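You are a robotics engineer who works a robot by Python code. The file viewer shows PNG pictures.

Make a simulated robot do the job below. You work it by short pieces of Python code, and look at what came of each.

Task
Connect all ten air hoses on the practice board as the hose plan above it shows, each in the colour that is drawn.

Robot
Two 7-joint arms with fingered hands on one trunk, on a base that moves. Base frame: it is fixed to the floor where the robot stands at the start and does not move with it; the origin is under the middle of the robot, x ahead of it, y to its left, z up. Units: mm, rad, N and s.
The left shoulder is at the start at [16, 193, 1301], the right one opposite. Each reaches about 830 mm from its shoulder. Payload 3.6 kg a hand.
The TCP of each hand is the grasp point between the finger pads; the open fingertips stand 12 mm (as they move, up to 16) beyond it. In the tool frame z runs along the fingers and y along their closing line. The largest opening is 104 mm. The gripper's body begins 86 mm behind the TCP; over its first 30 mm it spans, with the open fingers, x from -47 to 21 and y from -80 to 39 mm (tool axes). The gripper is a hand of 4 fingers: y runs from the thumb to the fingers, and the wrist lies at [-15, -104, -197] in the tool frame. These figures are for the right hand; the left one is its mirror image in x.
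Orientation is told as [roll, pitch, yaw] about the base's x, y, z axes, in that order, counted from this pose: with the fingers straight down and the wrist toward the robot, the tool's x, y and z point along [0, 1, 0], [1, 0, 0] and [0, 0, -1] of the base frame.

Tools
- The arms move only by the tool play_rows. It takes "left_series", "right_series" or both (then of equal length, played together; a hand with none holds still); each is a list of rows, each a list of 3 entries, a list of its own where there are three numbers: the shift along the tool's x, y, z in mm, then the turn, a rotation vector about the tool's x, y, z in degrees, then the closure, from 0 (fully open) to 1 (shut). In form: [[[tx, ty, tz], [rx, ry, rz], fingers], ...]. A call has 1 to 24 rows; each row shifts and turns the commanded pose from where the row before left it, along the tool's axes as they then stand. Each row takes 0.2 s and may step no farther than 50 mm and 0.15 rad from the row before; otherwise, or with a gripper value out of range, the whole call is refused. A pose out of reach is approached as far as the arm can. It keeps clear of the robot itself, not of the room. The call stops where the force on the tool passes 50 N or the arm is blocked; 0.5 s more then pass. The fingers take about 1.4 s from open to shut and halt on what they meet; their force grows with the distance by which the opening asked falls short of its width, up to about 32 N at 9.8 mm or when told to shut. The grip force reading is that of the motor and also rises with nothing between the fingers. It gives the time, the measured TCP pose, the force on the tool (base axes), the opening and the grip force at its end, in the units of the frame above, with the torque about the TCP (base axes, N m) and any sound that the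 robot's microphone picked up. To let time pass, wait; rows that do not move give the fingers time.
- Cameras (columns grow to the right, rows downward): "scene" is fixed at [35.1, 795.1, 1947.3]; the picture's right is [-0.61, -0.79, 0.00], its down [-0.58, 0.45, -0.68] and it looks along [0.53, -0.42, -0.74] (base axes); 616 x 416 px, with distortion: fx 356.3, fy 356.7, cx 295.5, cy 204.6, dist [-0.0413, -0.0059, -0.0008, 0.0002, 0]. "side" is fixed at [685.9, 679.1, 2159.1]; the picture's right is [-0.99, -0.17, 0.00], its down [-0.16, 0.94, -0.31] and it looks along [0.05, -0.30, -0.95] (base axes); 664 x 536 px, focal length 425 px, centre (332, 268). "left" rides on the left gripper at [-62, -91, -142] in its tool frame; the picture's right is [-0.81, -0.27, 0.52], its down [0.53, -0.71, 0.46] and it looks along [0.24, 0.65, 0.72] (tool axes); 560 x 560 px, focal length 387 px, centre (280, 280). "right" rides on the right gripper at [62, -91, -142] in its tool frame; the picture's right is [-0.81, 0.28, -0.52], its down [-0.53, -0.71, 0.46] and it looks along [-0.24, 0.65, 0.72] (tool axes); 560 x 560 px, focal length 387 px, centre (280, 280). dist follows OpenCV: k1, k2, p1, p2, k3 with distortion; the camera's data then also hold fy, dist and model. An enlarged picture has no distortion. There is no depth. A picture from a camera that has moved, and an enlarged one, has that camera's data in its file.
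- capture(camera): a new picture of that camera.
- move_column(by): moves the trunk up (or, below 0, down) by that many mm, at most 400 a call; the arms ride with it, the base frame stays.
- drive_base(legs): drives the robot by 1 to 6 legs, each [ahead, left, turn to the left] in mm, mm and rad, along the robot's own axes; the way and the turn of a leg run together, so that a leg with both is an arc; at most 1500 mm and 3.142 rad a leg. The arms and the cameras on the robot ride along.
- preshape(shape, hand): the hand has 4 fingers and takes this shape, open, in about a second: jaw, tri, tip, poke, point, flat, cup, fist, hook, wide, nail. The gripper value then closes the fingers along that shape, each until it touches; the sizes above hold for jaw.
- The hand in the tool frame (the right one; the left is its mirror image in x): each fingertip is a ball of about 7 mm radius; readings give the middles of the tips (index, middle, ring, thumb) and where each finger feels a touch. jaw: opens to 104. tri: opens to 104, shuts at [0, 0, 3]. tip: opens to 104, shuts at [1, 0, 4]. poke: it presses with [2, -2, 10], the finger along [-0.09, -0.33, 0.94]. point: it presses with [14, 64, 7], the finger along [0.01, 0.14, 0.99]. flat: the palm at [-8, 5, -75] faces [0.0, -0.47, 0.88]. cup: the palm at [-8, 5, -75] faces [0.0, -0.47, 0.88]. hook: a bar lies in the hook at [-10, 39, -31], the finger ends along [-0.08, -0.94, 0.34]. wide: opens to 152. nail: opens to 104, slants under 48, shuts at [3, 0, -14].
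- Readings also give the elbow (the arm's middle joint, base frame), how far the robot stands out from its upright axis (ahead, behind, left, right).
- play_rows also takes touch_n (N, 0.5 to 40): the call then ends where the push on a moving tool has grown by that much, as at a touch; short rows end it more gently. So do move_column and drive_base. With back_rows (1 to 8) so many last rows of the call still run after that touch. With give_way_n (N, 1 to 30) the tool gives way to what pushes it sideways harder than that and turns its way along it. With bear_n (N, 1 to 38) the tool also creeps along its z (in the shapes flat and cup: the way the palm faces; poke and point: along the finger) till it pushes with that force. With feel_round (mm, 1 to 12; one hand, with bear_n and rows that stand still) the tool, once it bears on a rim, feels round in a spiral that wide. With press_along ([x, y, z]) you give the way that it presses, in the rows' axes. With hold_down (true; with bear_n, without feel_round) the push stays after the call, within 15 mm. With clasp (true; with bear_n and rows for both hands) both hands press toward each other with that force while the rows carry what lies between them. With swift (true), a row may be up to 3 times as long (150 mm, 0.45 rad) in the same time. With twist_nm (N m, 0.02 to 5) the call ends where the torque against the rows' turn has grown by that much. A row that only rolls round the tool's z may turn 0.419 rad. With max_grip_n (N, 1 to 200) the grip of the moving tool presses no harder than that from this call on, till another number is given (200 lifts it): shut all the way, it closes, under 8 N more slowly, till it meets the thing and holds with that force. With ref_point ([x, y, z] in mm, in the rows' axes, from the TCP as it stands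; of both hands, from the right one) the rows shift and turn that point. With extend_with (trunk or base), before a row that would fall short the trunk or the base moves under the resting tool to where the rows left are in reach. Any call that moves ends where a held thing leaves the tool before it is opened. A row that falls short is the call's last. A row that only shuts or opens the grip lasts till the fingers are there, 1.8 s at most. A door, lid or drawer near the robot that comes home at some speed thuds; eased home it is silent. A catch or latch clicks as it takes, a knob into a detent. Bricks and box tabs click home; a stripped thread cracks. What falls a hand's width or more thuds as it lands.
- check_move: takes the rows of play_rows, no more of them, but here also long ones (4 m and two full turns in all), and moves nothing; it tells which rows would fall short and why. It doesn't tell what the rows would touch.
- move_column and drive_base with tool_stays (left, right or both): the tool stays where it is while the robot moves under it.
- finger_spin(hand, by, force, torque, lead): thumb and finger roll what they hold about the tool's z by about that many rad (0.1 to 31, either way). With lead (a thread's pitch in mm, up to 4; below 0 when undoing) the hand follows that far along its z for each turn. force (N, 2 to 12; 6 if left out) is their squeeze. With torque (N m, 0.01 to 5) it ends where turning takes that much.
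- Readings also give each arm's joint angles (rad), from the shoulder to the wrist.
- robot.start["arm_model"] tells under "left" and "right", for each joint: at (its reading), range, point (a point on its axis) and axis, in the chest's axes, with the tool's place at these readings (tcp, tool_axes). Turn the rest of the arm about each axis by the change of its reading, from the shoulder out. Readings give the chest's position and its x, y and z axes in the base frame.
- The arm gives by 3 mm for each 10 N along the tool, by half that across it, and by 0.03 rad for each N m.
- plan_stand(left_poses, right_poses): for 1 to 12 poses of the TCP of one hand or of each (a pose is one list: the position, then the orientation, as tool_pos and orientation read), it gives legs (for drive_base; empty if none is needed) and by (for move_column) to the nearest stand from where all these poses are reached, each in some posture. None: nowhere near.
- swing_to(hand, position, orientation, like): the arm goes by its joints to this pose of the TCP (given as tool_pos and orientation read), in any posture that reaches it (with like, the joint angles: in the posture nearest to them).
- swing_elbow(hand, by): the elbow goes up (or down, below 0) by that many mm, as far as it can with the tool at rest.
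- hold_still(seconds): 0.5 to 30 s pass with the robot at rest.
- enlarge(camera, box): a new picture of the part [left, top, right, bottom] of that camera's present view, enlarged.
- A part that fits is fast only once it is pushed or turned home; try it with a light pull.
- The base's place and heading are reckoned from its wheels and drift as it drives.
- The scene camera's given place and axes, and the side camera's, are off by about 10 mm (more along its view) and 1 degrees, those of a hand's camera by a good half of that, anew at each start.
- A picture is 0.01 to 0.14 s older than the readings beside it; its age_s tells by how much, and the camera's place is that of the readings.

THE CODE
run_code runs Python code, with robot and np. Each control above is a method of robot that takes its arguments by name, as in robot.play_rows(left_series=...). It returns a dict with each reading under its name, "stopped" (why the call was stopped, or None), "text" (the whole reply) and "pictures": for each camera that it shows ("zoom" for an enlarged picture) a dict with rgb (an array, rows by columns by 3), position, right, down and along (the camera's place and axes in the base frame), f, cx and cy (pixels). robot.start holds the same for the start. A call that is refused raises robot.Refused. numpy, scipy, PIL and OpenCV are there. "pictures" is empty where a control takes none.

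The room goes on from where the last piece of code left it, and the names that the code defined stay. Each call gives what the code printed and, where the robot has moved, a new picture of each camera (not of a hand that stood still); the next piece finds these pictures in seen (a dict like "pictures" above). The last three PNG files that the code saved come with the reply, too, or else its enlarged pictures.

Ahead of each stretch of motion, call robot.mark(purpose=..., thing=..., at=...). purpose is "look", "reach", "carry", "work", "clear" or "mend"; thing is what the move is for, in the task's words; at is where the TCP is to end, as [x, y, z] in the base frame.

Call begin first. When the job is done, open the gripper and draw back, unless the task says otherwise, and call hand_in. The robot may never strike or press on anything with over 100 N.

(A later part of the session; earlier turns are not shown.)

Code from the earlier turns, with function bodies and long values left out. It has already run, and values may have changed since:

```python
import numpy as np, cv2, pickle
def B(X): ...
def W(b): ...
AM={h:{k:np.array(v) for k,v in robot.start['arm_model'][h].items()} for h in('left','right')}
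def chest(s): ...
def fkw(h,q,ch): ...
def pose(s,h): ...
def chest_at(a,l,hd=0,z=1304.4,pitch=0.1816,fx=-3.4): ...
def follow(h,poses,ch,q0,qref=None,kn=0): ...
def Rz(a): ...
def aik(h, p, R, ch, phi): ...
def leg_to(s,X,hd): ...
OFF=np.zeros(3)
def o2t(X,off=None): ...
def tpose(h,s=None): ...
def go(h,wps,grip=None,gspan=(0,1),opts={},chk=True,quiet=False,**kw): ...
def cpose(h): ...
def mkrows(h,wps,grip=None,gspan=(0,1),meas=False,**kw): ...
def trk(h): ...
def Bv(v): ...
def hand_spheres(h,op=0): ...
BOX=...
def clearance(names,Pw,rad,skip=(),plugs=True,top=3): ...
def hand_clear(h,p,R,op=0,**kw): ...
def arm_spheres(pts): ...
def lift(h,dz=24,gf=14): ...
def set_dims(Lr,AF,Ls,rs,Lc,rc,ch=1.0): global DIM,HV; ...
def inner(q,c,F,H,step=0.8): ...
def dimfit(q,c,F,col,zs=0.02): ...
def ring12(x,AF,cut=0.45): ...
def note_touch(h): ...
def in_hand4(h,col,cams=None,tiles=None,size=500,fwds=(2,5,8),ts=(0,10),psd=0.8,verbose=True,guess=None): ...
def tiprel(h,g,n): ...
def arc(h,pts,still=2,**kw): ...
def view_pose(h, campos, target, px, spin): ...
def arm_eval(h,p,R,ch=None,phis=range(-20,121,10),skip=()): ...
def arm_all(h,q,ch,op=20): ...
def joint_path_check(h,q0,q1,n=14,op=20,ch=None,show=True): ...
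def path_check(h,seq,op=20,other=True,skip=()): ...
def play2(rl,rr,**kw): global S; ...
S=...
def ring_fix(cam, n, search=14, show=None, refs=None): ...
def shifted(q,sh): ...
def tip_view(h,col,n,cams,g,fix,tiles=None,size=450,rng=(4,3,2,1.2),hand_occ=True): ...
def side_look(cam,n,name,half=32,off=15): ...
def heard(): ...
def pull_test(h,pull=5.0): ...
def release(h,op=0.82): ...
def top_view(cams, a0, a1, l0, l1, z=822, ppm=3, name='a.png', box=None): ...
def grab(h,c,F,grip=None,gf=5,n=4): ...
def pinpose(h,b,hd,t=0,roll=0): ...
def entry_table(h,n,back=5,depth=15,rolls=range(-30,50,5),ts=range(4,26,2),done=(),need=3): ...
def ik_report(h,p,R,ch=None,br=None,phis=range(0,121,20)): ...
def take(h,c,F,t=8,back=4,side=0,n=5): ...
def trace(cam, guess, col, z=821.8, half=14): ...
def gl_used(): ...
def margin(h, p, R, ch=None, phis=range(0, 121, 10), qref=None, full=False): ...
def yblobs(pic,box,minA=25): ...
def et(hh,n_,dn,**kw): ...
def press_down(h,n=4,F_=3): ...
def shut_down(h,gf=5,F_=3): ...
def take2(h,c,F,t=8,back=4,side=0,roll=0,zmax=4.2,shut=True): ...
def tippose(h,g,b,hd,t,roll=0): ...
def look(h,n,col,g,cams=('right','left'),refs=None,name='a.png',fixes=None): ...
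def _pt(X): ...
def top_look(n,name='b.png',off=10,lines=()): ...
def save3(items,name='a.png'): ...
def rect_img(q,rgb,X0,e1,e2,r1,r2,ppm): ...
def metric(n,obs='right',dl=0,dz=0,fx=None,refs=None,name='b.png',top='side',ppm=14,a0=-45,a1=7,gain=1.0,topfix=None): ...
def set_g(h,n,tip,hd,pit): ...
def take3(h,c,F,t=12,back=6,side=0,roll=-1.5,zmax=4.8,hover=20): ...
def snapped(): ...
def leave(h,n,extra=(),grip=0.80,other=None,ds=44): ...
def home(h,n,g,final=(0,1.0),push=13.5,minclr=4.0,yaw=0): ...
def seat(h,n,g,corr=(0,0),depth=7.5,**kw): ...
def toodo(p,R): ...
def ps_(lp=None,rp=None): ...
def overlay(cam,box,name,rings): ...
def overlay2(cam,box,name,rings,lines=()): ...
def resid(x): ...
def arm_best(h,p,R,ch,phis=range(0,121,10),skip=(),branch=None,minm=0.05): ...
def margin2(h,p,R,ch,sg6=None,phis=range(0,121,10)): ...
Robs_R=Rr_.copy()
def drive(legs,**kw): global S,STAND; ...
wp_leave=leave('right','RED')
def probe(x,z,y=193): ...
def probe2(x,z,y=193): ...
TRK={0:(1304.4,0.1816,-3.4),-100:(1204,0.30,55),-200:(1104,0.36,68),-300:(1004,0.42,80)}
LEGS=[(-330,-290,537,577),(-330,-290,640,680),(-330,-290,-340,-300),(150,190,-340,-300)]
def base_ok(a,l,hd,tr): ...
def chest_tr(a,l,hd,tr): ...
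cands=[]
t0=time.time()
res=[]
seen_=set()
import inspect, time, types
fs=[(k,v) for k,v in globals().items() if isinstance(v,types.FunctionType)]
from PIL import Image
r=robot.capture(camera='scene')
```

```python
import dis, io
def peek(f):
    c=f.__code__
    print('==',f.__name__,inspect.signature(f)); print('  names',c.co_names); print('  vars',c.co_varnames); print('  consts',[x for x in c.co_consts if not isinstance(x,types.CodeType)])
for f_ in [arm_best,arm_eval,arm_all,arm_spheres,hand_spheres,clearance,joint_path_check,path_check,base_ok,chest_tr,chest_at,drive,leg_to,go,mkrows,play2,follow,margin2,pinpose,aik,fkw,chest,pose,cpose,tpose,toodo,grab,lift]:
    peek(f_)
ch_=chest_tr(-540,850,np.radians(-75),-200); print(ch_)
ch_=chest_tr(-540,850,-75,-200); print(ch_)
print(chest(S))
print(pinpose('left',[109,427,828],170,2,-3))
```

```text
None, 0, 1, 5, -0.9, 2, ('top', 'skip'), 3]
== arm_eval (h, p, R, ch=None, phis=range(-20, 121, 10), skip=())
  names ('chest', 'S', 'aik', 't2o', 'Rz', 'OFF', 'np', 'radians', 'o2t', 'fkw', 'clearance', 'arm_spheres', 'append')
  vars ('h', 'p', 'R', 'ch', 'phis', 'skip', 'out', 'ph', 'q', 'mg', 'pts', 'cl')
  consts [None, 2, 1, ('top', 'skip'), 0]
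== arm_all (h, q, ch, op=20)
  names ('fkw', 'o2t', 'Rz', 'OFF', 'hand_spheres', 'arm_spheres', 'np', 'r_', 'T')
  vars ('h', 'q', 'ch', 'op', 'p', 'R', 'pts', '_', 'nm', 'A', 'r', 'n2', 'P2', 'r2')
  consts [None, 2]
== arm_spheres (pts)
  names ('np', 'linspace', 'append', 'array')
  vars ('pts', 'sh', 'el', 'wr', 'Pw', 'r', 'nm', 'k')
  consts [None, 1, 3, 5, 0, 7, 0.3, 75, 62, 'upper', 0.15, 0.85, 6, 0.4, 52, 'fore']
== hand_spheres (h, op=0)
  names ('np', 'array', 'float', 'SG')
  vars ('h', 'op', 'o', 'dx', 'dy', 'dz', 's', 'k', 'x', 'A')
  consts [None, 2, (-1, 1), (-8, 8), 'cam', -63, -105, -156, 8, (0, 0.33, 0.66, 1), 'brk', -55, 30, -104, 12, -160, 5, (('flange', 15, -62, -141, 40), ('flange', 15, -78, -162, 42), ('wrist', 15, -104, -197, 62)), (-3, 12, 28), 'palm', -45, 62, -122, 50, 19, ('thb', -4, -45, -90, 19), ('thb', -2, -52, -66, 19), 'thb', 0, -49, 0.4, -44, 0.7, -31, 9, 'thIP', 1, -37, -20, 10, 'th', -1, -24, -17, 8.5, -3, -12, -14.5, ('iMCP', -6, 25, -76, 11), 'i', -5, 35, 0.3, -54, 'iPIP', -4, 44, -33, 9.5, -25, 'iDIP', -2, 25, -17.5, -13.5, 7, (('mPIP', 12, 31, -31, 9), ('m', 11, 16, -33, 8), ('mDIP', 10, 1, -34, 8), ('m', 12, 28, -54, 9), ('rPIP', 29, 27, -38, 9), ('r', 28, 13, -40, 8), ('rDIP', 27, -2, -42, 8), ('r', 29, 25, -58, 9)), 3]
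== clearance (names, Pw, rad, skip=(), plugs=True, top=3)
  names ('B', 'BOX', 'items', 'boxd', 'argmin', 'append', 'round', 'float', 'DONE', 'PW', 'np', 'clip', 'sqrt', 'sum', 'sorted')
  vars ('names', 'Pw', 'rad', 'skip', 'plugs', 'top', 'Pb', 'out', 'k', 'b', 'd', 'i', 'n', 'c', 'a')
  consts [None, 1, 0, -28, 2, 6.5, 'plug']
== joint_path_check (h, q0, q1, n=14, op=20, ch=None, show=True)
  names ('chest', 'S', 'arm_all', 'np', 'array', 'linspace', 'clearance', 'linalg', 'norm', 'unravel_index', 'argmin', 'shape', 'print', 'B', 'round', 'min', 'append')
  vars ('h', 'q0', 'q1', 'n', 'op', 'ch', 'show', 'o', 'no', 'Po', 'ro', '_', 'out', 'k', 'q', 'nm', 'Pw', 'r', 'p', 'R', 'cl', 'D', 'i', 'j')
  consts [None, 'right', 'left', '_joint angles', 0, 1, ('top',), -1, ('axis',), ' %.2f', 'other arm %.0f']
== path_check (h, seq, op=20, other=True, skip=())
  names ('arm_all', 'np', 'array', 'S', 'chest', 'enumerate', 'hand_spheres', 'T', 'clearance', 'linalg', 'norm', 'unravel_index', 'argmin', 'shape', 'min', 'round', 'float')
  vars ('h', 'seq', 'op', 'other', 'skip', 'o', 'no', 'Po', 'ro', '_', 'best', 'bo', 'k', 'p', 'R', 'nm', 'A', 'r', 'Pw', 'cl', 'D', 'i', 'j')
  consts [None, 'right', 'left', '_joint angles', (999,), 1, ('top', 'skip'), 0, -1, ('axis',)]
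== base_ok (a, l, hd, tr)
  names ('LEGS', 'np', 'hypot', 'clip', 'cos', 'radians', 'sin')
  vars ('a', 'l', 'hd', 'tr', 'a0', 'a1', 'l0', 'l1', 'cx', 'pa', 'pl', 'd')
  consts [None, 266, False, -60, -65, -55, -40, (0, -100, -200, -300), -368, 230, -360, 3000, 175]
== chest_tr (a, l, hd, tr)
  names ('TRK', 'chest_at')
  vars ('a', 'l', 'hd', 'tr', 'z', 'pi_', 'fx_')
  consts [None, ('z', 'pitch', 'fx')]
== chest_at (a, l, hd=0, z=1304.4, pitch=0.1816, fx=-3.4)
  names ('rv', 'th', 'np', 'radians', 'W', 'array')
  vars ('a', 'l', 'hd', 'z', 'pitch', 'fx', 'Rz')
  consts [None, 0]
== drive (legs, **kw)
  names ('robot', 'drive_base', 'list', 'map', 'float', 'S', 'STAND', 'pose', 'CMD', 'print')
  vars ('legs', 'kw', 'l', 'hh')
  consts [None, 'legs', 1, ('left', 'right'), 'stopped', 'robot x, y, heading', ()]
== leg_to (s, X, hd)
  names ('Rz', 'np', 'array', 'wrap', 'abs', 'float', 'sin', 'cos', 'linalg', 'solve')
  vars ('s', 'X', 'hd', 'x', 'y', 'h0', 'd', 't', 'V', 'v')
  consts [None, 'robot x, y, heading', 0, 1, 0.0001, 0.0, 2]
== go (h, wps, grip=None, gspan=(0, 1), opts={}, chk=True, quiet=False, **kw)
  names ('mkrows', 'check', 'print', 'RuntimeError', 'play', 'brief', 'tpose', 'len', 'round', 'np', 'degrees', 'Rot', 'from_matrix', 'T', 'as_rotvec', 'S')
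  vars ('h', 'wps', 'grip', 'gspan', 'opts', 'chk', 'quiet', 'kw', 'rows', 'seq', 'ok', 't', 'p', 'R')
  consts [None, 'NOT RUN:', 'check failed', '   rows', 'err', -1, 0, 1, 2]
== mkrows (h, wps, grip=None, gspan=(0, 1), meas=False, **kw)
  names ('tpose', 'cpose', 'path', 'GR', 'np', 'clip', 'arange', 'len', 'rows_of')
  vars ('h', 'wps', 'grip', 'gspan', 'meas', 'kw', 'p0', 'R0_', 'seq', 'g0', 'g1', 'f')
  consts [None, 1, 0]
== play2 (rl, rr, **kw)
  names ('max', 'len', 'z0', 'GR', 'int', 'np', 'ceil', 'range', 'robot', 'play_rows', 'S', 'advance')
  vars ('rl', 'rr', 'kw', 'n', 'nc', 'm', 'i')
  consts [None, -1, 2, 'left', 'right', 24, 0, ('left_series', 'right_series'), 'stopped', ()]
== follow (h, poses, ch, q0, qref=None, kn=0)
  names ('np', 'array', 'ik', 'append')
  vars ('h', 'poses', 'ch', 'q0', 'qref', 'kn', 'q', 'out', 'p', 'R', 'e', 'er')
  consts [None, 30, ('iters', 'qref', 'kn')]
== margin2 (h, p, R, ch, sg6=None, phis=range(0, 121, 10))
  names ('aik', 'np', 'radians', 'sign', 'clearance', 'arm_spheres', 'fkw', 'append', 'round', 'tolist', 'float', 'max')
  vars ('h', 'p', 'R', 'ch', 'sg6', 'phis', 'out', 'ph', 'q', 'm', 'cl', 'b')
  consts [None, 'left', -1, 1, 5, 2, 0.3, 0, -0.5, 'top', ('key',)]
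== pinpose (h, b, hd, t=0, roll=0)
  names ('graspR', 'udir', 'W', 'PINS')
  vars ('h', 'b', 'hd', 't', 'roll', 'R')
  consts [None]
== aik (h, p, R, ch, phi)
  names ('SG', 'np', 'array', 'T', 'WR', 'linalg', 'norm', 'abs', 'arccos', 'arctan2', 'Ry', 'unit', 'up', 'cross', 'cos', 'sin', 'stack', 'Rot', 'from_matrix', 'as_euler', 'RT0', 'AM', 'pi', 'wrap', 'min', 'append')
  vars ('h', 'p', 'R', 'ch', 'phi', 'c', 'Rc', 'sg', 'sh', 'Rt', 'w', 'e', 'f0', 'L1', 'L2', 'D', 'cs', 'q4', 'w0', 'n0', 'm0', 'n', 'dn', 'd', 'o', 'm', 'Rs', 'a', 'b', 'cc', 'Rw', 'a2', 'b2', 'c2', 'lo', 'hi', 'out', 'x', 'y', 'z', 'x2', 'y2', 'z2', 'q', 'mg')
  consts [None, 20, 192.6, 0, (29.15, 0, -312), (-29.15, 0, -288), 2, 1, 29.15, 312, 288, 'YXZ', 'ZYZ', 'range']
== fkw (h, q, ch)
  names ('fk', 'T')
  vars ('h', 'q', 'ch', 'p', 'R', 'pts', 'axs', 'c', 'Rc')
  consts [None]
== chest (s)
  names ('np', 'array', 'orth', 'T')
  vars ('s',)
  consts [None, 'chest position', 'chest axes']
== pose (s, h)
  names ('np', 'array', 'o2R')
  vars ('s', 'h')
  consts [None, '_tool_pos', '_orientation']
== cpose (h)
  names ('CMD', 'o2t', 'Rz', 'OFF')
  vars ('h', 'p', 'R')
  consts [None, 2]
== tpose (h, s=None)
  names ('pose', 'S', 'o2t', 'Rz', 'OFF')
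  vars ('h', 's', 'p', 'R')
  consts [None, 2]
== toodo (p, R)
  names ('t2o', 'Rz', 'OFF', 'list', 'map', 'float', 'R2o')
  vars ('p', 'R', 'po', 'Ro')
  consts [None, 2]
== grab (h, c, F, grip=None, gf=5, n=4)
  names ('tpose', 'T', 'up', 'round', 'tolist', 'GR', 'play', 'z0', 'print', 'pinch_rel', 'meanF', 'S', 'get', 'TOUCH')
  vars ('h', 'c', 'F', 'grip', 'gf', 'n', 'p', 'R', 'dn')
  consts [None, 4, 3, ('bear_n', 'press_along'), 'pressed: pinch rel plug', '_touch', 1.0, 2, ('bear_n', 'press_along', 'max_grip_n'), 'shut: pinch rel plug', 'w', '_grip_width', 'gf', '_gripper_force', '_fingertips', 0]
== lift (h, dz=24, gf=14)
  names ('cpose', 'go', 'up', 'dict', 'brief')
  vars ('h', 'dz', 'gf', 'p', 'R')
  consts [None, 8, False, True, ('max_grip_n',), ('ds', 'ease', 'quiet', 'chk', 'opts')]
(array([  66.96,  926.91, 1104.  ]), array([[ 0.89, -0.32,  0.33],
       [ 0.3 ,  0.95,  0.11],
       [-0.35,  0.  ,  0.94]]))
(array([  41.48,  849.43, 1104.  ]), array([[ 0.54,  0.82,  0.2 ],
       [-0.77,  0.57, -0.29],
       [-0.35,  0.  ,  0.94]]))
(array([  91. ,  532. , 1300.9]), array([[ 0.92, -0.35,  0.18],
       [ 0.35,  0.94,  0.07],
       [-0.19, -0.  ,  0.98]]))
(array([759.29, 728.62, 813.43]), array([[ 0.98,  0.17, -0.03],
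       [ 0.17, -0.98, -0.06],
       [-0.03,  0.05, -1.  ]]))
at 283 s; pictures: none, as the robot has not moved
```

```python
def full_clear(h,q,ch,op=10,skip=('TABLE',),top=3):
    # ch in the true (calibrated) frame
    p,R,pts,_=fkw(h,q,ch)
    nm,A,r=hand_spheres(h,op)
    Pw=p+A@R.T
    n2,P2,r2=arm_spheres(pts)
    return clearance(list(nm)+list(n2),np.r_[Pw,P2],np.r_[r,r2],skip=skip,top=top)
ch_=chest_tr(-540,850,-75,-200)
p,R=pinpose('left',[109,427,828],170,2,-3)
for ph in (60,75,90,105):
    out=aik('left',p,R,ch_,np.radians(ph))
    for q,mg in out:
        if mg>0:
            pts=fkw('left',q,ch_)[2]
            print(ph,q.round(2),round(mg,2),full_clear('left',q,ch_),'elbow',B(pts[3]).round(),'sh',B(pts[1]).round(),'wr',B(pts[5]).round())
print([ (j['range']) for j in AM['left']['joints']] if 'joints' in AM['left'] else AM['left'])
```

```text
60 [ 1.16  1.04 -0.45  0.88  1.58 -1.2  -0.9 ] 0.8 [(17.2, 'PANEL', 'cam'), (23.8, 'FOOTL', 'thb'), (31.5, 'WALL', 'wrist')] elbow [-42. 750. 998.] sh [-332.  816. 1097.] wr [ 153.  535. 1004.]
60 [ 1.16  1.04 -0.45  0.88 -1.56  1.2   2.24] 0.76 [(17.2, 'PANEL', 'cam'), (23.7, 'FOOTL', 'thb'), (31.6, 'WALL', 'wrist')] elbow [-42. 750. 998.] sh [-332.  816. 1097.] wr [ 153.  535. 1004.]
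75 [ 1.3   1.13 -0.81  0.88  1.82 -1.09 -0.92] 0.85 [(17.2, 'PANEL', 'cam'), (23.8, 'FOOTL', 'thb'), (31.5, 'WALL', 'wrist')] elbow [ -33.  756. 1023.] sh [-332.  816. 1097.] wr [ 153.  535. 1004.]
75 [ 1.3   1.13 -0.81  0.88 -1.32  1.09  2.23] 0.78 [(17.1, 'PANEL', 'cam'), (23.7, 'FOOTL', 'thb'), (31.6, 'WALL', 'wrist')] elbow [ -33.  756. 1023.] sh [-332.  816. 1097.] wr [ 153.  535. 1004.]
90 [ 1.53  1.18 -1.26  0.88  2.08 -0.98 -0.97] 0.78 [(17.2, 'PANEL', 'cam'), (23.8, 'FOOTL', 'thb'), (31.5, 'WALL', 'wrist')] elbow [ -28.  757. 1049.] sh [-332.  816. 1097.] wr [ 153.  535. 1004.]
90 [ 1.53  1.18 -1.26  0.88 -1.06  0.98  2.18] 0.83 [(17.1, 'PANEL', 'cam'), (23.7, 'FOOTL', 'thb'), (31.6, 'WALL', 'wrist')] elbow [ -28.  757. 1049.] sh [-332.  816. 1097.] wr [ 152.  535. 1004.]
105 [ 1.81  1.19 -1.77  0.88  2.37 -0.89 -1.05] 0.49 [(17.2, 'PANEL', 'cam'), (23.8, 'FOOTL', 'thb'), (31.5, 'WALL', 'wrist')] elbow [ -26.  752. 1075.] sh [-332.  816. 1097.] wr [ 153.  535. 1004.]
105 [ 1.81  1.19 -1.77  0.88 -0.77  0.89  2.09] 0.8 [(17.1, 'PANEL', 'cam'), (23.8, 'FOOTL', 'thb'), (31.6, 'WALL', 'wrist')] elbow [ -26.  752. 1075.] sh [-332.  816. 1097.] wr [ 152.  535. 1004.]
{'at': array([ 0.38,  1.84,  0.52,  1.95,  1.81, -1.53,  0.5 ]), 'range': array([[-1.15,  2.97],
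       [-0.4 ,  2.57],
       [-2.57,  2.57],
       [ 0.03,  2.51],
       [-2.86,  2.86],
       [-2.01,  2.01],
       [-3.  ,  3.  ]]), 'point': array([[ 20. , 124.6,   0. ],
       [ 20. , 192.6,   0. ],
       [ 10.9, 282.8,  23.1],
       [  8. , 489.5,  99.4],
       [ 69.7, 470.2, 171.2],
       [192. , 376.6, 292.2],
       [232.6, 376.6, 255. ]]), 'axis': array([[ 0.  , -1.  ,  0.  ],
       [ 0.93,  0.  ,  0.37],
       [ 0.1 , -0.96, -0.25],
       [ 0.77,  0.23, -0.6 ],
       [-0.62,  0.48, -0.62],
       [-0.32, -0.88, -0.35],
       [-0.74, -0.  ,  0.68]]), 'slides': array([False, False, False, False, False, False, False]), 'tcp': array([330.6, 361.7, 117.2]), 'tool_axes': array([[-0.  ,  1.  , -0.  ],
       [ 0.98,  0.  ,  0.18],
       [ 0.18, -0.  , -0.98]]), 'Rt': array([[-0.  ,  0.98,  0.18],
       [ 1.  ,  0.  , -0.  ],
       [-0.  ,  0.18, -0.98]])}
at 283 s; pictures: none, as the robot has not moved
```

```python
def hclear(h,p,R,op=10,skip=('TABLE',),top=2):
    nm,A,r=hand_spheres(h,op)
    return clearance(list(nm),p+A@R.T,r,skip=skip,top=top,plugs=False)
# orientation conventions
for h in ('right','left'):
  for hd,t,ro in ((0,0,0),(0,15,0),(0,0,10)):
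    p,R=pinpose(h,[111,-135,830],hd,t,ro)
    print(h,hd,t,ro,'wrist',B(p+R@np.array([-15*(1 if h=='right' else -1),-104,-197])).round(),'cam',B(p+R@np.array([62*(1 if h=='right' else -1),-91,-142])).round())
res={}
for h in ('right','left'):
 for nm_,pt in (('inner plug',(111,-156)),('inner hose',(113,-125)),('outer plug',(156,-161)),('outer hose',(158,-130))):
  for hd in range(-180,180,15):
    best=None
    for t in range(-30,31,10):
      for ro in (-8,-4,0,4,8):
        p,R=pinpose(h,[pt[0],pt[1],830],hd,t,ro)
        c=hclear(h,p,R)
        if best is None or c[0][0]>best[0][0][0]: best=(c,t,ro)
    if best[0][0][0]>8: print(h,nm_,hd,best)
```

```text
ight inner hose -15 ([(17.7, 'WALL', 'cam'), (20.8, 'PANEL', 'palm')], -10, 8)
right inner hose 0 ([(18.2, 'PANEL', 'wrist'), (35.2, 'SV', 'wrist')], -10, -8)
right inner hose 15 ([(30.0, 'WALL', 'cam'), (44.4, 'PANEL', 'rDIP')], -30, -8)
right inner hose 30 ([(29.8, 'PANEL', 'wrist'), (45.2, 'WALL', 'wrist')], -30, 8)
right inner hose 150 ([(19.7, 'WALL', 'wrist'), (24.1, 'PANEL', 'cam')], 30, 8)
right inner hose 165 ([(18.4, 'WALL', 'wrist'), (20.0, 'PANEL', 'cam')], 20, 4)
right outer plug -180 ([(14.8, 'PANEL', 'cam'), (41.6, 'FOOTR', 'thb')], -10, -8)
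right outer plug -165 ([(25.6, 'PANEL', 'cam'), (37.6, 'DFRAME', 'wrist')], -20, -8)
right outer plug -150 ([(33.8, 'DFRAME', 'wrist'), (36.0, 'WALL', 'wrist')], -30, -4)
right outer plug -135 ([(25.2, 'WALL', 'wrist'), (49.8, 'PANEL', 'wrist')], -30, 8)
right outer plug -60 ([(9.6, 'WALL', 'cam'), (43.6, 'PANEL', 'palm')], 30, 8)
right outer plug -45 ([(27.0, 'WALL', 'cam'), (29.7, 'PANEL', 'wrist')], 30, 8)
right outer plug -30 ([(20.5, 'WALL', 'cam'), (24.6, 'PANEL', 'wrist')], 20, 4)
right outer plug -15 ([(19.7, 'PANEL', 'wrist'), (22.3, 'WALL', 'cam')], 10, 8)
right outer plug 0 ([(20.8, 'WALL', 'cam'), (29.2, 'PANEL', 'wrist')], 0, -8)
right outer plug 15 ([(27.4, 'PANEL', 'wrist'), (28.5, 'WALL', 'cam')], -10, -8)
right outer plug 30 ([(34.6, 'PANEL', 'wrist'), (36.4, 'WALL', 'cam')], -20, 0)
right outer plug 45 ([(35.1, 'WALL', 'iMCP'), (35.5, 'PANEL', 'wrist')], -30, 4)
right outer plug 60 ([(15.8, 'PANEL', 'wrist'), (32.8, 'WALL', 'iPIP')], -30, 8)
right outer plug 120 ([(24.6, 'WALL', 'palm'), (28.6, 'PANEL', 'cam')], 30, 8)
right outer plug 135 ([(20.4, 'WALL', 'palm'), (27.9, 'PANEL', 'cam')], 20, 8)
right outer plug 150 ([(22.8, 'PANEL', 'cam'), (24.1, 'WALL', 'palm')], 10, 8)
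right outer plug 165 ([(17.7, 'PANEL', 'cam'), (30.9, 'WALL', 'wrist')], 0, 8)
right outer hose -180 ([(16.8, 'PANEL', 'cam'), (40.2, 'WALL', 'wrist')], -10, -8)
right outer hose -165 ([(27.2, 'PANEL', 'cam'), (37.1, 'WALL', 'wrist')], -20, -8)
right outer hose -150 ([(35.3, 'PANEL', 'wrist'), (39.7, 'WALL', 'wrist')], -30, 0)
right outer hose -135 ([(23.2, 'WALL', 'wrist'), (51.8, 'PANEL', 'wrist')], -30, 8)
right outer hose -45 ([(25.0, 'WALL', 'cam'), (31.7, 'PANEL', 'wrist')], 30, 8)
right outer hose -30 ([(20.4, 'PANEL', 'wrist'), (24.0, 'WALL', 'cam')], 20, 8)
right outer hose -15 ([(20.3, 'WALL', 'cam'), (21.7, 'PANEL', 'wrist')], 10, 8)
right outer hose 0 ([(18.8, 'WALL', 'cam'), (31.2, 'PANEL', 'wrist')], 0, -8)
right outer hose 15 ([(26.5, 'WALL', 'cam'), (29.4, 'PANEL', 'wrist')], -10, -8)
right outer hose 30 ([(34.4, 'WALL', 'cam'), (36.6, 'PANEL', 'wrist')], -20, 0)
right outer hose 45 ([(33.1, 'WALL', 'iMCP'), (37.5, 'PANEL', 'wrist')], -30, 4)
right outer hose 60 ([(17.8, 'PANEL', 'wrist'), (30.8, 'WALL', 'iPIP')], -30, 8)
right outer hose 120 ([(22.6, 'WALL', 'palm'), (30.6, 'PANEL', 'cam')], 30, 8)
right outer hose 135 ([(20.5, 'WALL', 'palm'), (22.1, 'PANEL', 'cam')], 20, 4)
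right outer hose 150 ([(22.1, 'WALL', 'palm'), (24.8, 'PANEL', 'cam')], 10, 8)
right outer hose 165 ([(19.7, 'PANEL', 'cam'), (28.9, 'WALL', 'wrist')], 0, 8)
left inner plug -180 ([(18.9, 'PANEL', 'cam'), (23.8, 'WALL', 'wrist')], 10, -8)
left inner plug -165 ([(18.0, 'PANEL', 'cam'), (20.4, 'WALL', 'wrist')], 20, 4)
left inner plug -150 ([(21.7, 'WALL', 'wrist'), (22.1, 'PANEL', 'cam')], 30, 8)
left inner plug -30 ([(27.8, 'PANEL', 'wrist'), (47.2, 'WALL', 'wrist')], -30, 8)
left inner plug -15 ([(32.0, 'WALL', 'cam'), (33.5, 'DFRAME', 'wrist')], -30, -8)
left inner plug 0 ([(18.4, 'WALL', 'cam'), (33.2, 'PANEL', 'rPIP')], -20, -8)
left inner plug 15 ([(18.8, 'PANEL', 'palm'), (19.7, 'WALL', 'cam')], -10, 8)
left inner plug 30 ([(11.9, 'PANEL', 'palm'), (12.4, 'WALL', 'cam')], 0, -4)
left inner plug 45 ([(8.4, 'PANEL', 'palm'), (10.6, 'WALL', 'cam')], 0, 4)
left inner plug 60 ([(8.6, 'PANEL', 'palm'), (12.7, 'WALL', 'wrist')], 20, -4)
left inner plug 120 ([(9.4, 'PANEL', 'iPIP'), (12.9, 'WALL', 'wrist')], -10, 8)
left inner plug 135 ([(17.0, 'PANEL', 'iPIP'), (18.7, 'WALL', 'wrist')], -10, 4)
left inner plug 150 ([(27.0, 'WALL', 'wrist'), (27.6, 'PANEL', 'iPIP')], -10, -4)
left inner plug 165 ([(24.3, 'PANEL', 'cam'), (25.7, 'WALL', 'wrist')], 0, -4)
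left inner hose -180 ([(20.9, 'PANEL', 'cam'), (21.8, 'WALL', 'wrist')], 10, -8)
left inner hose -165 ([(18.4, 'WALL', 'wrist'), (20.0, 'PANEL', 'cam')], 20, 4)
left inner hose -150 ([(19.7, 'WALL', 'wrist'), (24.1, 'PANEL', 'cam')], 30, 8)
left inner hose -30 ([(29.8, 'PANEL', 'wrist'), (45.2, 'WALL', 'wrist')], -30, 8)
left inner hose -15 ([(30.0, 'WALL', 'cam'), (44.4, 'PANEL', 'rDIP')], -30, -8)
left inner hose 0 ([(18.2, 'PANEL', 'wrist'), (38.8, 'WALL', 'cam')], -10, -8)
left inner hose 15 ([(17.7, 'WALL', 'cam'), (20.8, 'PANEL', 'palm')], -10, 8)
left inner hose 30 ([(11.8, 'PANEL', 'palm'), (15.5, 'WALL', 'cam')], 0, 0)
left inner hose 45 ([(9.0, 'PANEL', 'palm'), (12.1, 'WALL', 'cam')], 10, -4)
left inner hose 60 ([(10.6, 'PANEL', 'palm'), (10.7, 'WALL', 'wrist')], 20, -4)
left inner hose 120 ([(10.9, 'WALL', 'wrist'), (11.4, 'PANEL', 'iPIP')], -10, 8)
left inner hose 135 ([(18.6, 'PANEL', 'iPIP'), (21.2, 'WALL', 'wrist')], -20, -4)
left inner hose 150 ([(28.9, 'PANEL', 'iPIP'), (31.3, 'WALL', 'wrist')], -10, 0)
left inner hose 165 ([(24.0, 'PANEL', 'cam'), (26.9, 'WALL', 'wrist')], 0, 0)
left outer plug -180 ([(14.8, 'PANEL', 'cam'), (34.0, 'SV', 'cam')], -10, -8)
left outer plug -165 ([(17.7, 'PANEL', 'cam'), (30.9, 'WALL', 'wrist')], 0, 8)
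left outer plug -150 ([(22.8, 'PANEL', 'cam'), (24.1, 'WALL', 'palm')], 10, 8)
left outer plug -135 ([(21.5, 'WALL', 'palm'), (23.8, 'PANEL', 'cam')], 30, -4)
left outer plug -120 ([(24.6, 'WALL', 'palm'), (28.6, 'PANEL', 'cam')], 30, 8)
left outer plug -60 ([(15.8, 'PANEL', 'wrist'), (32.8, 'WALL', 'iPIP')], -30, 8)
left outer plug -45 ([(35.1, 'WALL', 'iMCP'), (35.5, 'PANEL', 'wrist')], -30, 4)
left outer plug -30 ([(34.6, 'PANEL', 'wrist'), (36.4, 'WALL', 'cam')], -20, 0)
left outer plug -15 ([(27.4, 'PANEL', 'wrist'), (28.5, 'WALL', 'cam')], -10, -8)
left outer plug 0 ([(20.8, 'WALL', 'cam'), (29.2, 'PANEL', 'wrist')], 0, -8)
left outer plug 15 ([(19.7, 'PANEL', 'wrist'), (22.3, 'WALL', 'cam')], 10, 8)
left outer plug 30 ([(21.5, 'PANEL', 'wrist'), (27.8, 'WALL', 'cam')], 30, -8)
left outer plug 45 ([(27.0, 'WALL', 'cam'), (29.7, 'PANEL', 'wrist')], 30, 8)
left outer plug 60 ([(9.6, 'WALL', 'cam'), (29.9, 'DFRAME', 'wrist')], 30, 8)
left outer plug 135 ([(25.2, 'WALL', 'wrist'), (49.8, 'PANEL', 'wrist')], -30, 8)
left outer plug 150 ([(36.0, 'WALL', 'wrist'), (39.0, 'PANEL', 'wrist')], -30, -4)
left outer plug 165 ([(25.2, 'PANEL', 'cam'), (39.1, 'WALL', 'wrist')], -20, -8)
left outer hose -180 ([(16.8, 'PANEL', 'cam'), (34.1, 'SV', 'cam')], -10, -8)
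left outer hose -165 ([(19.7, 'PANEL', 'cam'), (28.9, 'WALL', 'wrist')], 0, 8)
left outer hose -150 ([(22.1, 'WALL', 'palm'), (24.8, 'PANEL', 'cam')], 10, 8)
left outer hose -135 ([(20.5, 'WALL', 'palm'), (22.1, 'PANEL', 'cam')], 20, 4)
left outer hose -120 ([(22.6, 'WALL', 'palm'), (30.6, 'PANEL', 'cam')], 30, 8)
left outer hose -60 ([(17.8, 'PANEL', 'wrist'), (30.8, 'WALL', 'iPIP')], -30, 8)
left outer hose -45 ([(33.1, 'WALL', 'iMCP'), (37.5, 'PANEL', 'wrist')], -30, 4)
left outer hose -30 ([(34.4, 'WALL', 'cam'), (36.6, 'PANEL', 'wrist')], -20, 0)
left outer hose -15 ([(26.5, 'WALL', 'cam'), (29.4, 'PANEL', 'wrist')], -10, -8)
left outer hose 0 ([(18.8, 'WALL', 'cam'), (31.2, 'PANEL', 'wrist')], 0, -8)
left outer hose 15 ([(20.3, 'WALL', 'cam'), (21.7, 'PANEL', 'wrist')], 10, 8)
left outer hose 30 ([(20.4, 'PANEL', 'wrist'), (24.0, 'WALL', 'cam')], 20, 8)
left outer hose 45 ([(25.0, 'WALL', 'cam'), (31.7, 'PANEL', 'wrist')], 30, 8)
left outer hose 135 ([(23.2, 'WALL', 'wrist'), (51.8, 'PANEL', 'wrist')], -30, 8)
left outer hose 150 ([(35.3, 'PANEL', 'wrist'), (39.7, 'WALL', 'wrist')], -30, 0)
left outer hose 165 ([(27.2, 'PANEL', 'cam'), (37.1, 'WALL', 'wrist')], -20, -8)
at 283 s; pictures: none, as the robot has not moved
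```

```python
top_view(['side'],40,240,330,560,ppm=5,name='a.png')
out=[]
for pt,tang in (((105,428),180),((111,427),168),((117,424),150),((121,420),130)):
  for dh in (-20,-10,0,10):
    hd=tang+dh
    best=None
    for t in range(-20,21,5):
      for ro in (-6,-4,-2,0,2):
        p,R=pinpose('left',[pt[0],pt[1],828],hd,t,ro)
        c=hclear('left',p,R,top=3)
        if best is None or c[0][0]>best[0][0][0]: best=(c,t,ro)
    print(pt,hd,best)
```

```text
(105, 428) 160 ([(26.4, 'PANEL', 'cam'), (26.7, 'WALL', 'wrist'), (27.6, 'FOOTL', 'thb')], 0, 0)
(105, 428) 170 ([(21.1, 'PANEL', 'cam'), (22.2, 'FOOTL', 'thb'), (25.7, 'WALL', 'wrist')], 5, -4)
(105, 428) 180 ([(14.6, 'WALL', 'wrist'), (18.8, 'FOOTL', 'thb'), (26.1, 'PANEL', 'cam')], 15, -6)
(105, 428) 190 ([(19.4, 'PANEL', 'cam'), (20.0, 'FOOTL', 'thb'), (20.1, 'WALL', 'wrist')], 20, -2)
(111, 427) 148 ([(26.0, 'PANEL', 'iPIP'), (26.6, 'WALL', 'wrist'), (29.4, 'FOOTL', 'thb')], -10, -2)
(111, 427) 158 ([(26.8, 'FOOTL', 'thb'), (29.3, 'PANEL', 'cam'), (30.0, 'WALL', 'wrist')], -5, -2)
(111, 427) 168 ([(21.8, 'FOOTL', 'thb'), (22.8, 'PANEL', 'cam'), (30.1, 'WALL', 'wrist')], 0, -6)
(111, 427) 178 ([(20.4, 'WALL', 'wrist'), (22.1, 'PANEL', 'cam'), (26.5, 'FOOTL', 'thb')], 10, 2)
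(117, 424) 130 ([(18.9, 'PANEL', 'iPIP'), (21.5, 'WALL', 'wrist'), (37.1, 'FOOTL', 'thb')], -20, 2)
(117, 424) 140 ([(25.1, 'PANEL', 'iPIP'), (27.4, 'WALL', 'wrist'), (27.5, 'FOOTL', 'thb')], -20, -4)
(117, 424) 150 ([(30.5, 'WALL', 'wrist'), (32.6, 'PANEL', 'iPIP'), (34.3, 'FOOTL', 'thb')], -10, 2)
(117, 424) 160 ([(27.5, 'WALL', 'wrist'), (29.0, 'FOOTL', 'thb'), (29.4, 'PANEL', 'cam')], -5, -2)
(121, 420) 110 ([(-13.2, 'WALL', 'wrist'), (16.8, 'PANEL', 'iPIP'), (38.1, 'AIR', 'iPIP')], -20, 2)
(121, 420) 120 ([(1.2, 'WALL', 'wrist'), (19.1, 'PANEL', 'iPIP'), (40.2, 'AIR', 'iPIP')], -20, 2)
(121, 420) 130 ([(17.5, 'WALL', 'wrist'), (22.9, 'PANEL', 'iPIP'), (40.1, 'FOOTL', 'thb')], -20, 2)
(121, 420) 140 ([(28.3, 'PANEL', 'iPIP'), (31.2, 'WALL', 'wrist'), (34.8, 'FOOTL', 'thb')], -20, 0)
at 283 s; pictures: a.png
```

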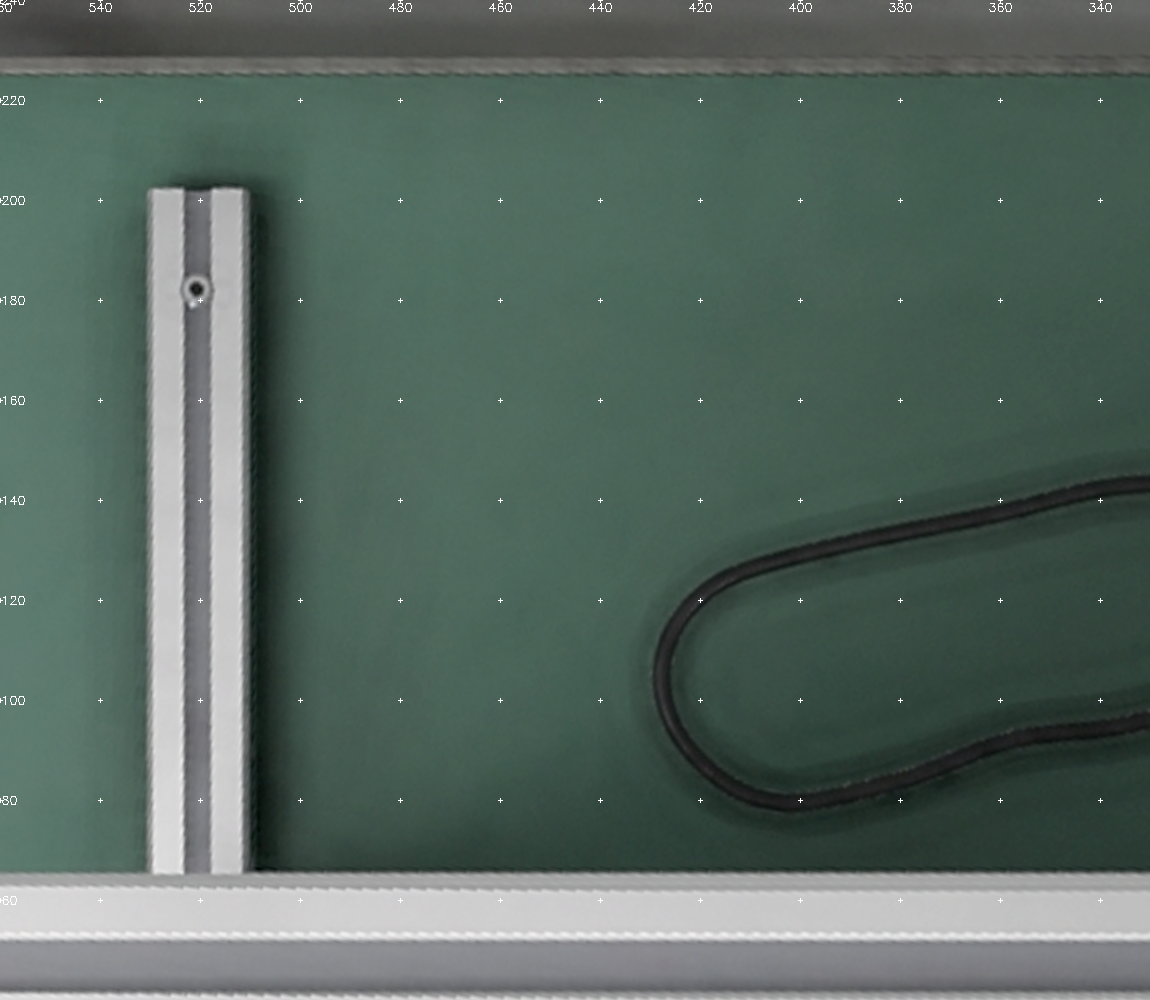

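```python
KP=[(111,426.5,830),(111,426.5,870),(111,520,890),(105,640,900),(111,440,950),(111,480,1070),(108,540,1125),(90,640,1140)]
KPo=[pinpose('left',list(b),160,-4,-2) for b in KP]
def armclear(h,q,ch,skip=('TABLE',)):
    pts=fkw(h,q,ch)[2]
    n2,P2,r2=arm_spheres(pts)
    return clearance(list(n2),P2,r2,skip=skip,top=1,plugs=False)[0]
def eval_stand(h,poses,ch,phis,sg6=-1):
    best=None
    for ph in phis:
        mn=99;cl=(999,);ok=True;q4=9
        for p,R in poses:
            o=[(q,m) for q,m in aik(h,p,R,ch,np.radians(ph)) if m>0.05 and np.sign(q[5])==sg6]
            if not o: ok=False;break
            q,m=max(o,key=lambda x:x[1]); mn=min(mn,m); c=armclear(h,q,ch); q4=min(q4,q[3])
            if c[0]<cl[0]: cl=c
        if ok and (best is None or cl[0]>best[0][0]): best=(cl,ph,round(mn,2),round(q4,2))
    return best
t0=time.time();res=[]
for tr in (0,-100,-200,-300):
  rr=[]
  for hd in (-90,-75,-60,-45,-30):
    for a in (-580,-560,-540,-520):
      for l in (760,800,840,880,920):
        if not base_ok(a,l,hd,tr): continue
        b=eval_stand('left',KPo,chest_tr(a,l,hd,tr),(45,60,75,90))
        if b and b[3]>0.45: rr.append((b[0][0],tr,hd,a,l,b))
  rr.sort(key=lambda x:-x[0])
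  for r in rr[:5]: print(r[1:])
print(time.time()-t0)
```

```text
(-200, -90, -560, 840, ((2.4, 'PANEL', 'fore'), 60, np.float64(0.16), np.float64(0.82)))
(-200, -75, -580, 800, ((-0.1, 'PANEL', 'fore'), 60, np.float64(0.16), np.float64(0.71)))
(-200, -90, -580, 800, ((-2.2, 'PANEL', 'fore'), 90, np.float64(0.27), np.float64(0.73)))
(-200, -90, -560, 880, ((-3.4, 'PANEL', 'fore'), 45, np.float64(0.06), np.float64(0.6)))
(-200, -90, -580, 840, ((-5.4, 'PANEL', 'fore'), 90, np.float64(0.32), np.float64(0.57)))
1.6344094276428223
at 283 s; pictures: none, as the robot has not moved
```

```python
def per_pose(h,bs,poses,ch,phis=range(30,121,15),sg6=-1):
    for b,(p,R) in zip(bs,poses):
        best=None
        for ph in phis:
            o=[(q,m) for q,m in aik(h,p,R,ch,np.radians(ph)) if m>0.05 and (sg6 is None or np.sign(q[5])==sg6)]
            for q,m in o:
                c=armclear(h,q,ch)
                if best is None or c[0]>best[0][0]: best=(c,ph,q.round(2).tolist(),round(float(m),2))
        print('  ',b,best)
for st in ((-540,850,-75,-200),(-540,850,-90,-200),(-540,850,-75,-300)):
    print(st,base_ok(*st)); per_pose('left',KP,KPo,chest_tr(*st))
```

```text
(-540, 850, -75, -200) True
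   (111, 426.5, 830) ((18.5, 'PANEL', 'fore'), 90, [1.57, 1.16, -1.3, 0.85, 2.09, -1.02, -1.17], 0.77)
   (111, 426.5, 870) ((20.4, 'PANEL', 'fore'), 90, [1.72, 1.2, -1.41, 0.9, 2.09, -1.07, -1.11], 0.77)
   (111, 520, 890) ((31.4, 'BOXES', 'upper'), 30, [0.82, 0.95, 0.4, 1.24, 1.21, -1.69, -1.02], 0.32)
   (105, 640, 900) ((-2.4, 'SIGN', 'upper'), 30, [0.37, 0.95, 0.9, 1.47, 1.33, -1.85, -1.05], 0.15)
   (111, 440, 950) ((29.6, 'PANEL', 'fore'), 90, [-1.04, 1.88, 1.43, 0.97, 2.12, -1.17, -1.02], 0.11)
   (111, 480, 1070) ((50.6, 'PANEL', 'fore'), 105, [-0.19, 2.0, 0.49, 0.96, 2.47, -1.27, -1.06], 0.39)
   (108, 540, 1125) ((65.8, 'WALL', 'fore'), 120, [0.21, 2.16, -0.1, 1.01, 2.8, -1.32, -1.19], 0.06)
   (90, 640, 1140) ((55.0, 'SIGN', 'upper'), 105, [0.79, 2.13, -0.44, 1.26, 2.63, -1.4, -1.13], 0.24)
(-540, 850, -90, -200) False
   (111, 426.5, 830) ((15.0, 'PANEL', 'fore'), 90, [0.19, 1.43, 0.1, 0.95, 2.1, -1.05, -1.21], 0.76)
   (111, 426.5, 870) ((16.7, 'PANEL', 'fore'), 90, [-0.14, 1.48, 0.46, 1.0, 2.11, -1.09, -1.15], 0.76)
   (111, 520, 890) ((51.6, 'SIGN', 'upper'), 45, [0.0, 1.08, 1.07, 1.25, 1.46, -1.59, -1.06], 0.41)
   (105, 640, 900) ((17.7, 'BOXES', 'upper'), 30, [-0.1, 0.89, 1.49, 1.41, 1.36, -1.9, -1.15], 0.1)
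   (111, 440, 950) ((27.0, 'PANEL', 'fore'), 90, [1.4, 1.67, -1.01, 1.05, 2.15, -1.19, -1.07], 0.72)
   (111, 480, 1070) ((48.2, 'PANEL', 'fore'), 75, [1.11, 1.75, -0.4, 1.0, 2.02, -1.51, -0.97], 0.5)
   (108, 540, 1125) ((66.6, 'WALL', 'fore'), 105, [0.88, 2.11, -0.63, 1.01, 2.58, -1.43, -1.16], 0.28)
   (90, 640, 1140) ((67.7, 'SIGN', 'upper'), 105, [1.15, 2.33, -0.92, 1.19, 2.66, -1.49, -1.25], 0.21)
(-540, 850, -75, -300) True
   (111, 426.5, 830) ((23.2, 'PANEL', 'fore'), 90, [-1.08, 1.88, 1.51, 0.99, 2.1, -1.13, -1.02], 0.08)
   (111, 426.5, 870) ((22.4, 'PANEL', 'fore'), 90, [-0.88, 1.9, 1.36, 0.97, 2.13, -1.19, -0.99], 0.27)
   (111, 520, 890) ((16.3, 'BOXES', 'upper'), 45, [1.02, 1.23, 0.13, 1.25, 1.52, -1.67, -0.86], 0.34)
   (105, 640, 900) ((-33.5, 'SIGN', 'fore'), 120, [0.92, 2.11, -0.87, 1.45, 2.75, -1.07, -1.4], 0.11)
   (111, 440, 950) ((28.1, 'PANEL', 'fore'), 90, [-0.53, 1.95, 1.09, 0.91, 2.19, -1.32, -0.97], 0.61)
   (111, 480, 1070) ((44.4, 'PANEL', 'fore'), 75, [-0.38, 2.08, 1.25, 0.63, 2.05, -1.66, -0.97], 0.34)
   (108, 540, 1125) ((60.8, 'BOXES', 'upper'), 45, [2.76, 1.05, -1.4, 0.56, 1.65, -1.94, -0.96], 0.06)
   (90, 640, 1140) ((21.3, 'SIGN', 'upper'), 105, [0.59, 2.24, -0.16, 0.89, 2.72, -1.69, -1.13], 0.14)
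at 283 s; pictures: none, as the robot has not moved
```

```python
def sols(h,p,R,ch,phis=(20,50,80),minm=0.1):
    for ph in phis:
        for q,m in aik(h,p,R,ch,np.radians(ph)):
            if m>minm: print('    ',ph,q.round(2),round(float(m),2),armclear(h,q,ch))
print('B4 45,-30'); sols('right',*pinpose('right',[156,-161,828],45,-30,4),chest_tr(-110,-630,90,0))
print('B4 -45,30'); sols('right',*pinpose('right',[156,-161,828],-45,30,6),chest_tr(-110,-630,90,0))
print('obs'); sols('right',W([-124,-110,966]),Robs_R,chest_tr(-586,70,0,0))
print('pick 90'); sols('right',*pinpose('right',[-200,0,828],90,12,0),chest_tr(-586,100,0,0))
print('ins'); sols('right',*pinpose('right',[-25,100,881],0,12,0),chest_tr(-586,170,0,0))
print(S['right_joint angles'])
```

```text
B4 45,-30
B4 -45,30
obs
     20 [ 0.41  0.33  0.19  1.21  1.71 -1.62  2.09] 0.38 (207.9, 'GRIPB', 'fore')
     20 [ 0.41  0.33  0.19  1.21 -1.43  1.62 -1.05] 0.38 (207.8, 'GRIPB', 'fore')
     50 [ 0.42  0.61 -0.25  1.21  2.15 -1.34  1.98] 0.67 (210.5, 'GRIPB', 'fore')
     50 [ 0.42  0.61 -0.25  1.21 -0.99  1.34 -1.16] 0.67 (210.4, 'GRIPB', 'fore')
     80 [ 0.61  0.86 -0.83  1.21  2.65 -1.13  1.74] 0.21 (208.0, 'GRIPB', 'fore')
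     80 [ 0.61  0.86 -0.83  1.21 -0.49  1.13 -1.4 ] 0.88 (207.9, 'GRIPB', 'fore')
pick 90
     20 [ 0.09  0.29 -0.37  1.88  0.11 -1.02  0.53] 0.63 (282.3, 'VV', 'fore')
     50 [ 0.34  0.62 -0.81  1.88  0.12 -0.97  1.05] 0.63 (273.0, 'VV', 'fore')
     80 [ 0.83  0.8  -1.47  1.88  0.09 -0.92  1.58] 0.63 (260.3, 'VV', 'fore')
ins
     20 [ 1.05 -0.24 -0.61  0.57 -0.33 -1.62  2.21] 0.16 (56.2, 'SHUT', 'fore')
     50 [ 1.16 -0.15 -1.1   0.57  0.18 -1.63  2.36] 0.25 (53.4, 'SHUT', 'fore')
     80 [ 1.29 -0.12 -1.58  0.57  0.69 -1.57  2.5 ] 0.28 (51.1, 'SHUT', 'fore')
     80 [ 1.29 -0.12 -1.58  0.57 -2.45  1.57 -0.64] 0.28 (51.1, 'SHUT', 'fore')
[1.836, 0.138, -1.758, 1.176, -1.798, 1.667, -0.494]
at 283 s; pictures: none, as the robot has not moved
```

```python
def sim(h,seq,ch=None,q0=None,show=True,every=2,skip=('TABLE',)):
    # follow true-frame poses with min-norm IK; ch in true frame
    if ch is None:
        c,Rc=chest(S); ch=(o2t(c),Rz(OFF[2])@Rc)
    q=np.array(S[h+'_joint angles'] if q0 is None else q0)
    out=follow(h,seq,ch,q)
    qs=[]
    for i,o in enumerate(out):
        qq=o[0]; qs.append(qq)
        if show and (i%every==every-1 or i==len(out)-1):
            p,R,pts,_=fkw(h,qq,ch)
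            print('  ',i,B(p).round(),qq.round(2),'e %.1f'%o[1],full_clear(h,qq,ch,skip=skip,top=1),'el',B(pts[3]).round())
    return qs
def rframe(st,ah,le,z):
    a,l,hd=st[:3]; c,s=np.cos(np.radians(hd)),np.sin(np.radians(hd))
    return np.array([a+ah*c-le*s,l+ah*s+le*c,z])
print('left final entry solutions'); 
for b in ((-70,630,930),(-70,630,880)):
    sols('left',*pinpose('left',list(b),160,-4,-2),chest_tr(-540,850,-72,-200),phis=(30,45,60))
cur=(-583.5,472.6,0)
bl=rframe(cur,354,379,1130); print(bl)
sols('left',*pinpose('left',list(bl),232,-4,-2),chest_tr(*cur,0),phis=(30,45,60))
pl,Rl=tpose('left'); print('left now heading',np.degrees(np.arctan2(*Bv(-Rl[:,0])[[1,0]])),Bv(Rl[:,2]).round(2),Bv(Rl[:,1]).round(2))
```

```text
left final entry solutions
     45 [ 0.04  0.9   0.9   2.23  1.54 -1.67 -0.44] 0.28 (1.8, 'BOXES', 'upper')
     45 [ 0.04  0.9   0.9   2.23 -1.61  1.67  2.7 ] 0.28 (1.8, 'BOXES', 'upper')
     60 [-0.29  1.03  1.04  2.23  1.64 -1.43 -0.45] 0.28 (-14.1, 'SIGN', 'fore')
     60 [-0.29  1.03  1.04  2.23 -1.51  1.43  2.7 ] 0.28 (-14.1, 'SIGN', 'fore')
     60 [ 2.85  2.11 -2.1   2.23  1.64 -1.43 -0.45] 0.11 (-14.2, 'SIGN', 'fore')
     60 [ 2.85  2.11 -2.1   2.23 -1.51  1.43  2.7 ] 0.11 (-14.2, 'SIGN', 'fore')
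     30 [ 0.22  0.63  0.83  2.22  1.32 -1.85 -0.6 ] 0.16 (-65.5, 'BOXES', 'upper')
     30 [ 0.22  0.63  0.83  2.22 -1.82  1.85  2.54] 0.16 (-65.5, 'BOXES', 'upper')
     45 [ 0.    0.78  0.84  2.22  1.43 -1.61 -0.55] 0.29 (-25.3, 'BOXES', 'upper')
     45 [ 0.    0.78  0.84  2.22 -1.72  1.61  2.59] 0.29 (-25.3, 'BOXES', 'upper')
     60 [-0.26  0.93  0.9   2.22  1.52 -1.37 -0.53] 0.29 (-5.6, 'SIGN', 'fore')
     60 [-0.26  0.93  0.9   2.22 -1.62  1.37  2.61] 0.29 (-5.6, 'SIGN', 'fore')
[-229.5  851.6 1130. ]
     30 [ 0.35  0.78  0.57  2.05  1.29 -1.85 -0.49] 0.16 (223.9, 'BOXES', 'upper')
     30 [ 0.35  0.78  0.57  2.05 -1.85  1.85  2.65] 0.16 (223.9, 'BOXES', 'upper')
     45 [ 0.17  0.97  0.56  2.05  1.42 -1.62 -0.44] 0.39 (275.9, 'BOXES', 'upper')
     45 [ 0.17  0.97  0.56  2.05 -1.72  1.62  2.7 ] 0.3 (275.9, 'BOXES', 'upper')
     60 [-0.08  1.15  0.62  2.05  1.55 -1.39 -0.42] 0.46 (299.5, 'SIGN', 'fore')
     60 [-0.08  1.15  0.62  2.05 -1.6   1.39  2.72] 0.28 (299.4, 'SIGN', 'fore')
left now heading 57.90869130135131 [ 0.89 -0.25  0.39] [ 0.14 -0.66 -0.74]
at 283 s; pictures: none, as the robot has not moved
```

```python
P0=robot.start['pictures']
ims=[Image.fromarray(P0[k]['rgb']) for k in ('scene','side','left','right')]
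Wd=sum(i.width for i in ims[:2]); im=Image.new('RGB',(Wd,536+560))
im.paste(ims[0],(0,0)); im.paste(ims[1],(616,0)); im.paste(ims[2],(0,536)); im.paste(ims[3],(560,536)); im.save('a.png')
r=robot.enlarge(camera='side',box=[430,290,664,500]); Image.fromarray(r['pictures']['zoom']['rgb']).save('b.png')
r=robot.enlarge(camera='scene',box=[0,250,220,416]); Image.fromarray(r['pictures']['zoom']['rgb']).save('c.png')
```

```text
at 283 s; pictures: a.png, b.png, c.png
```

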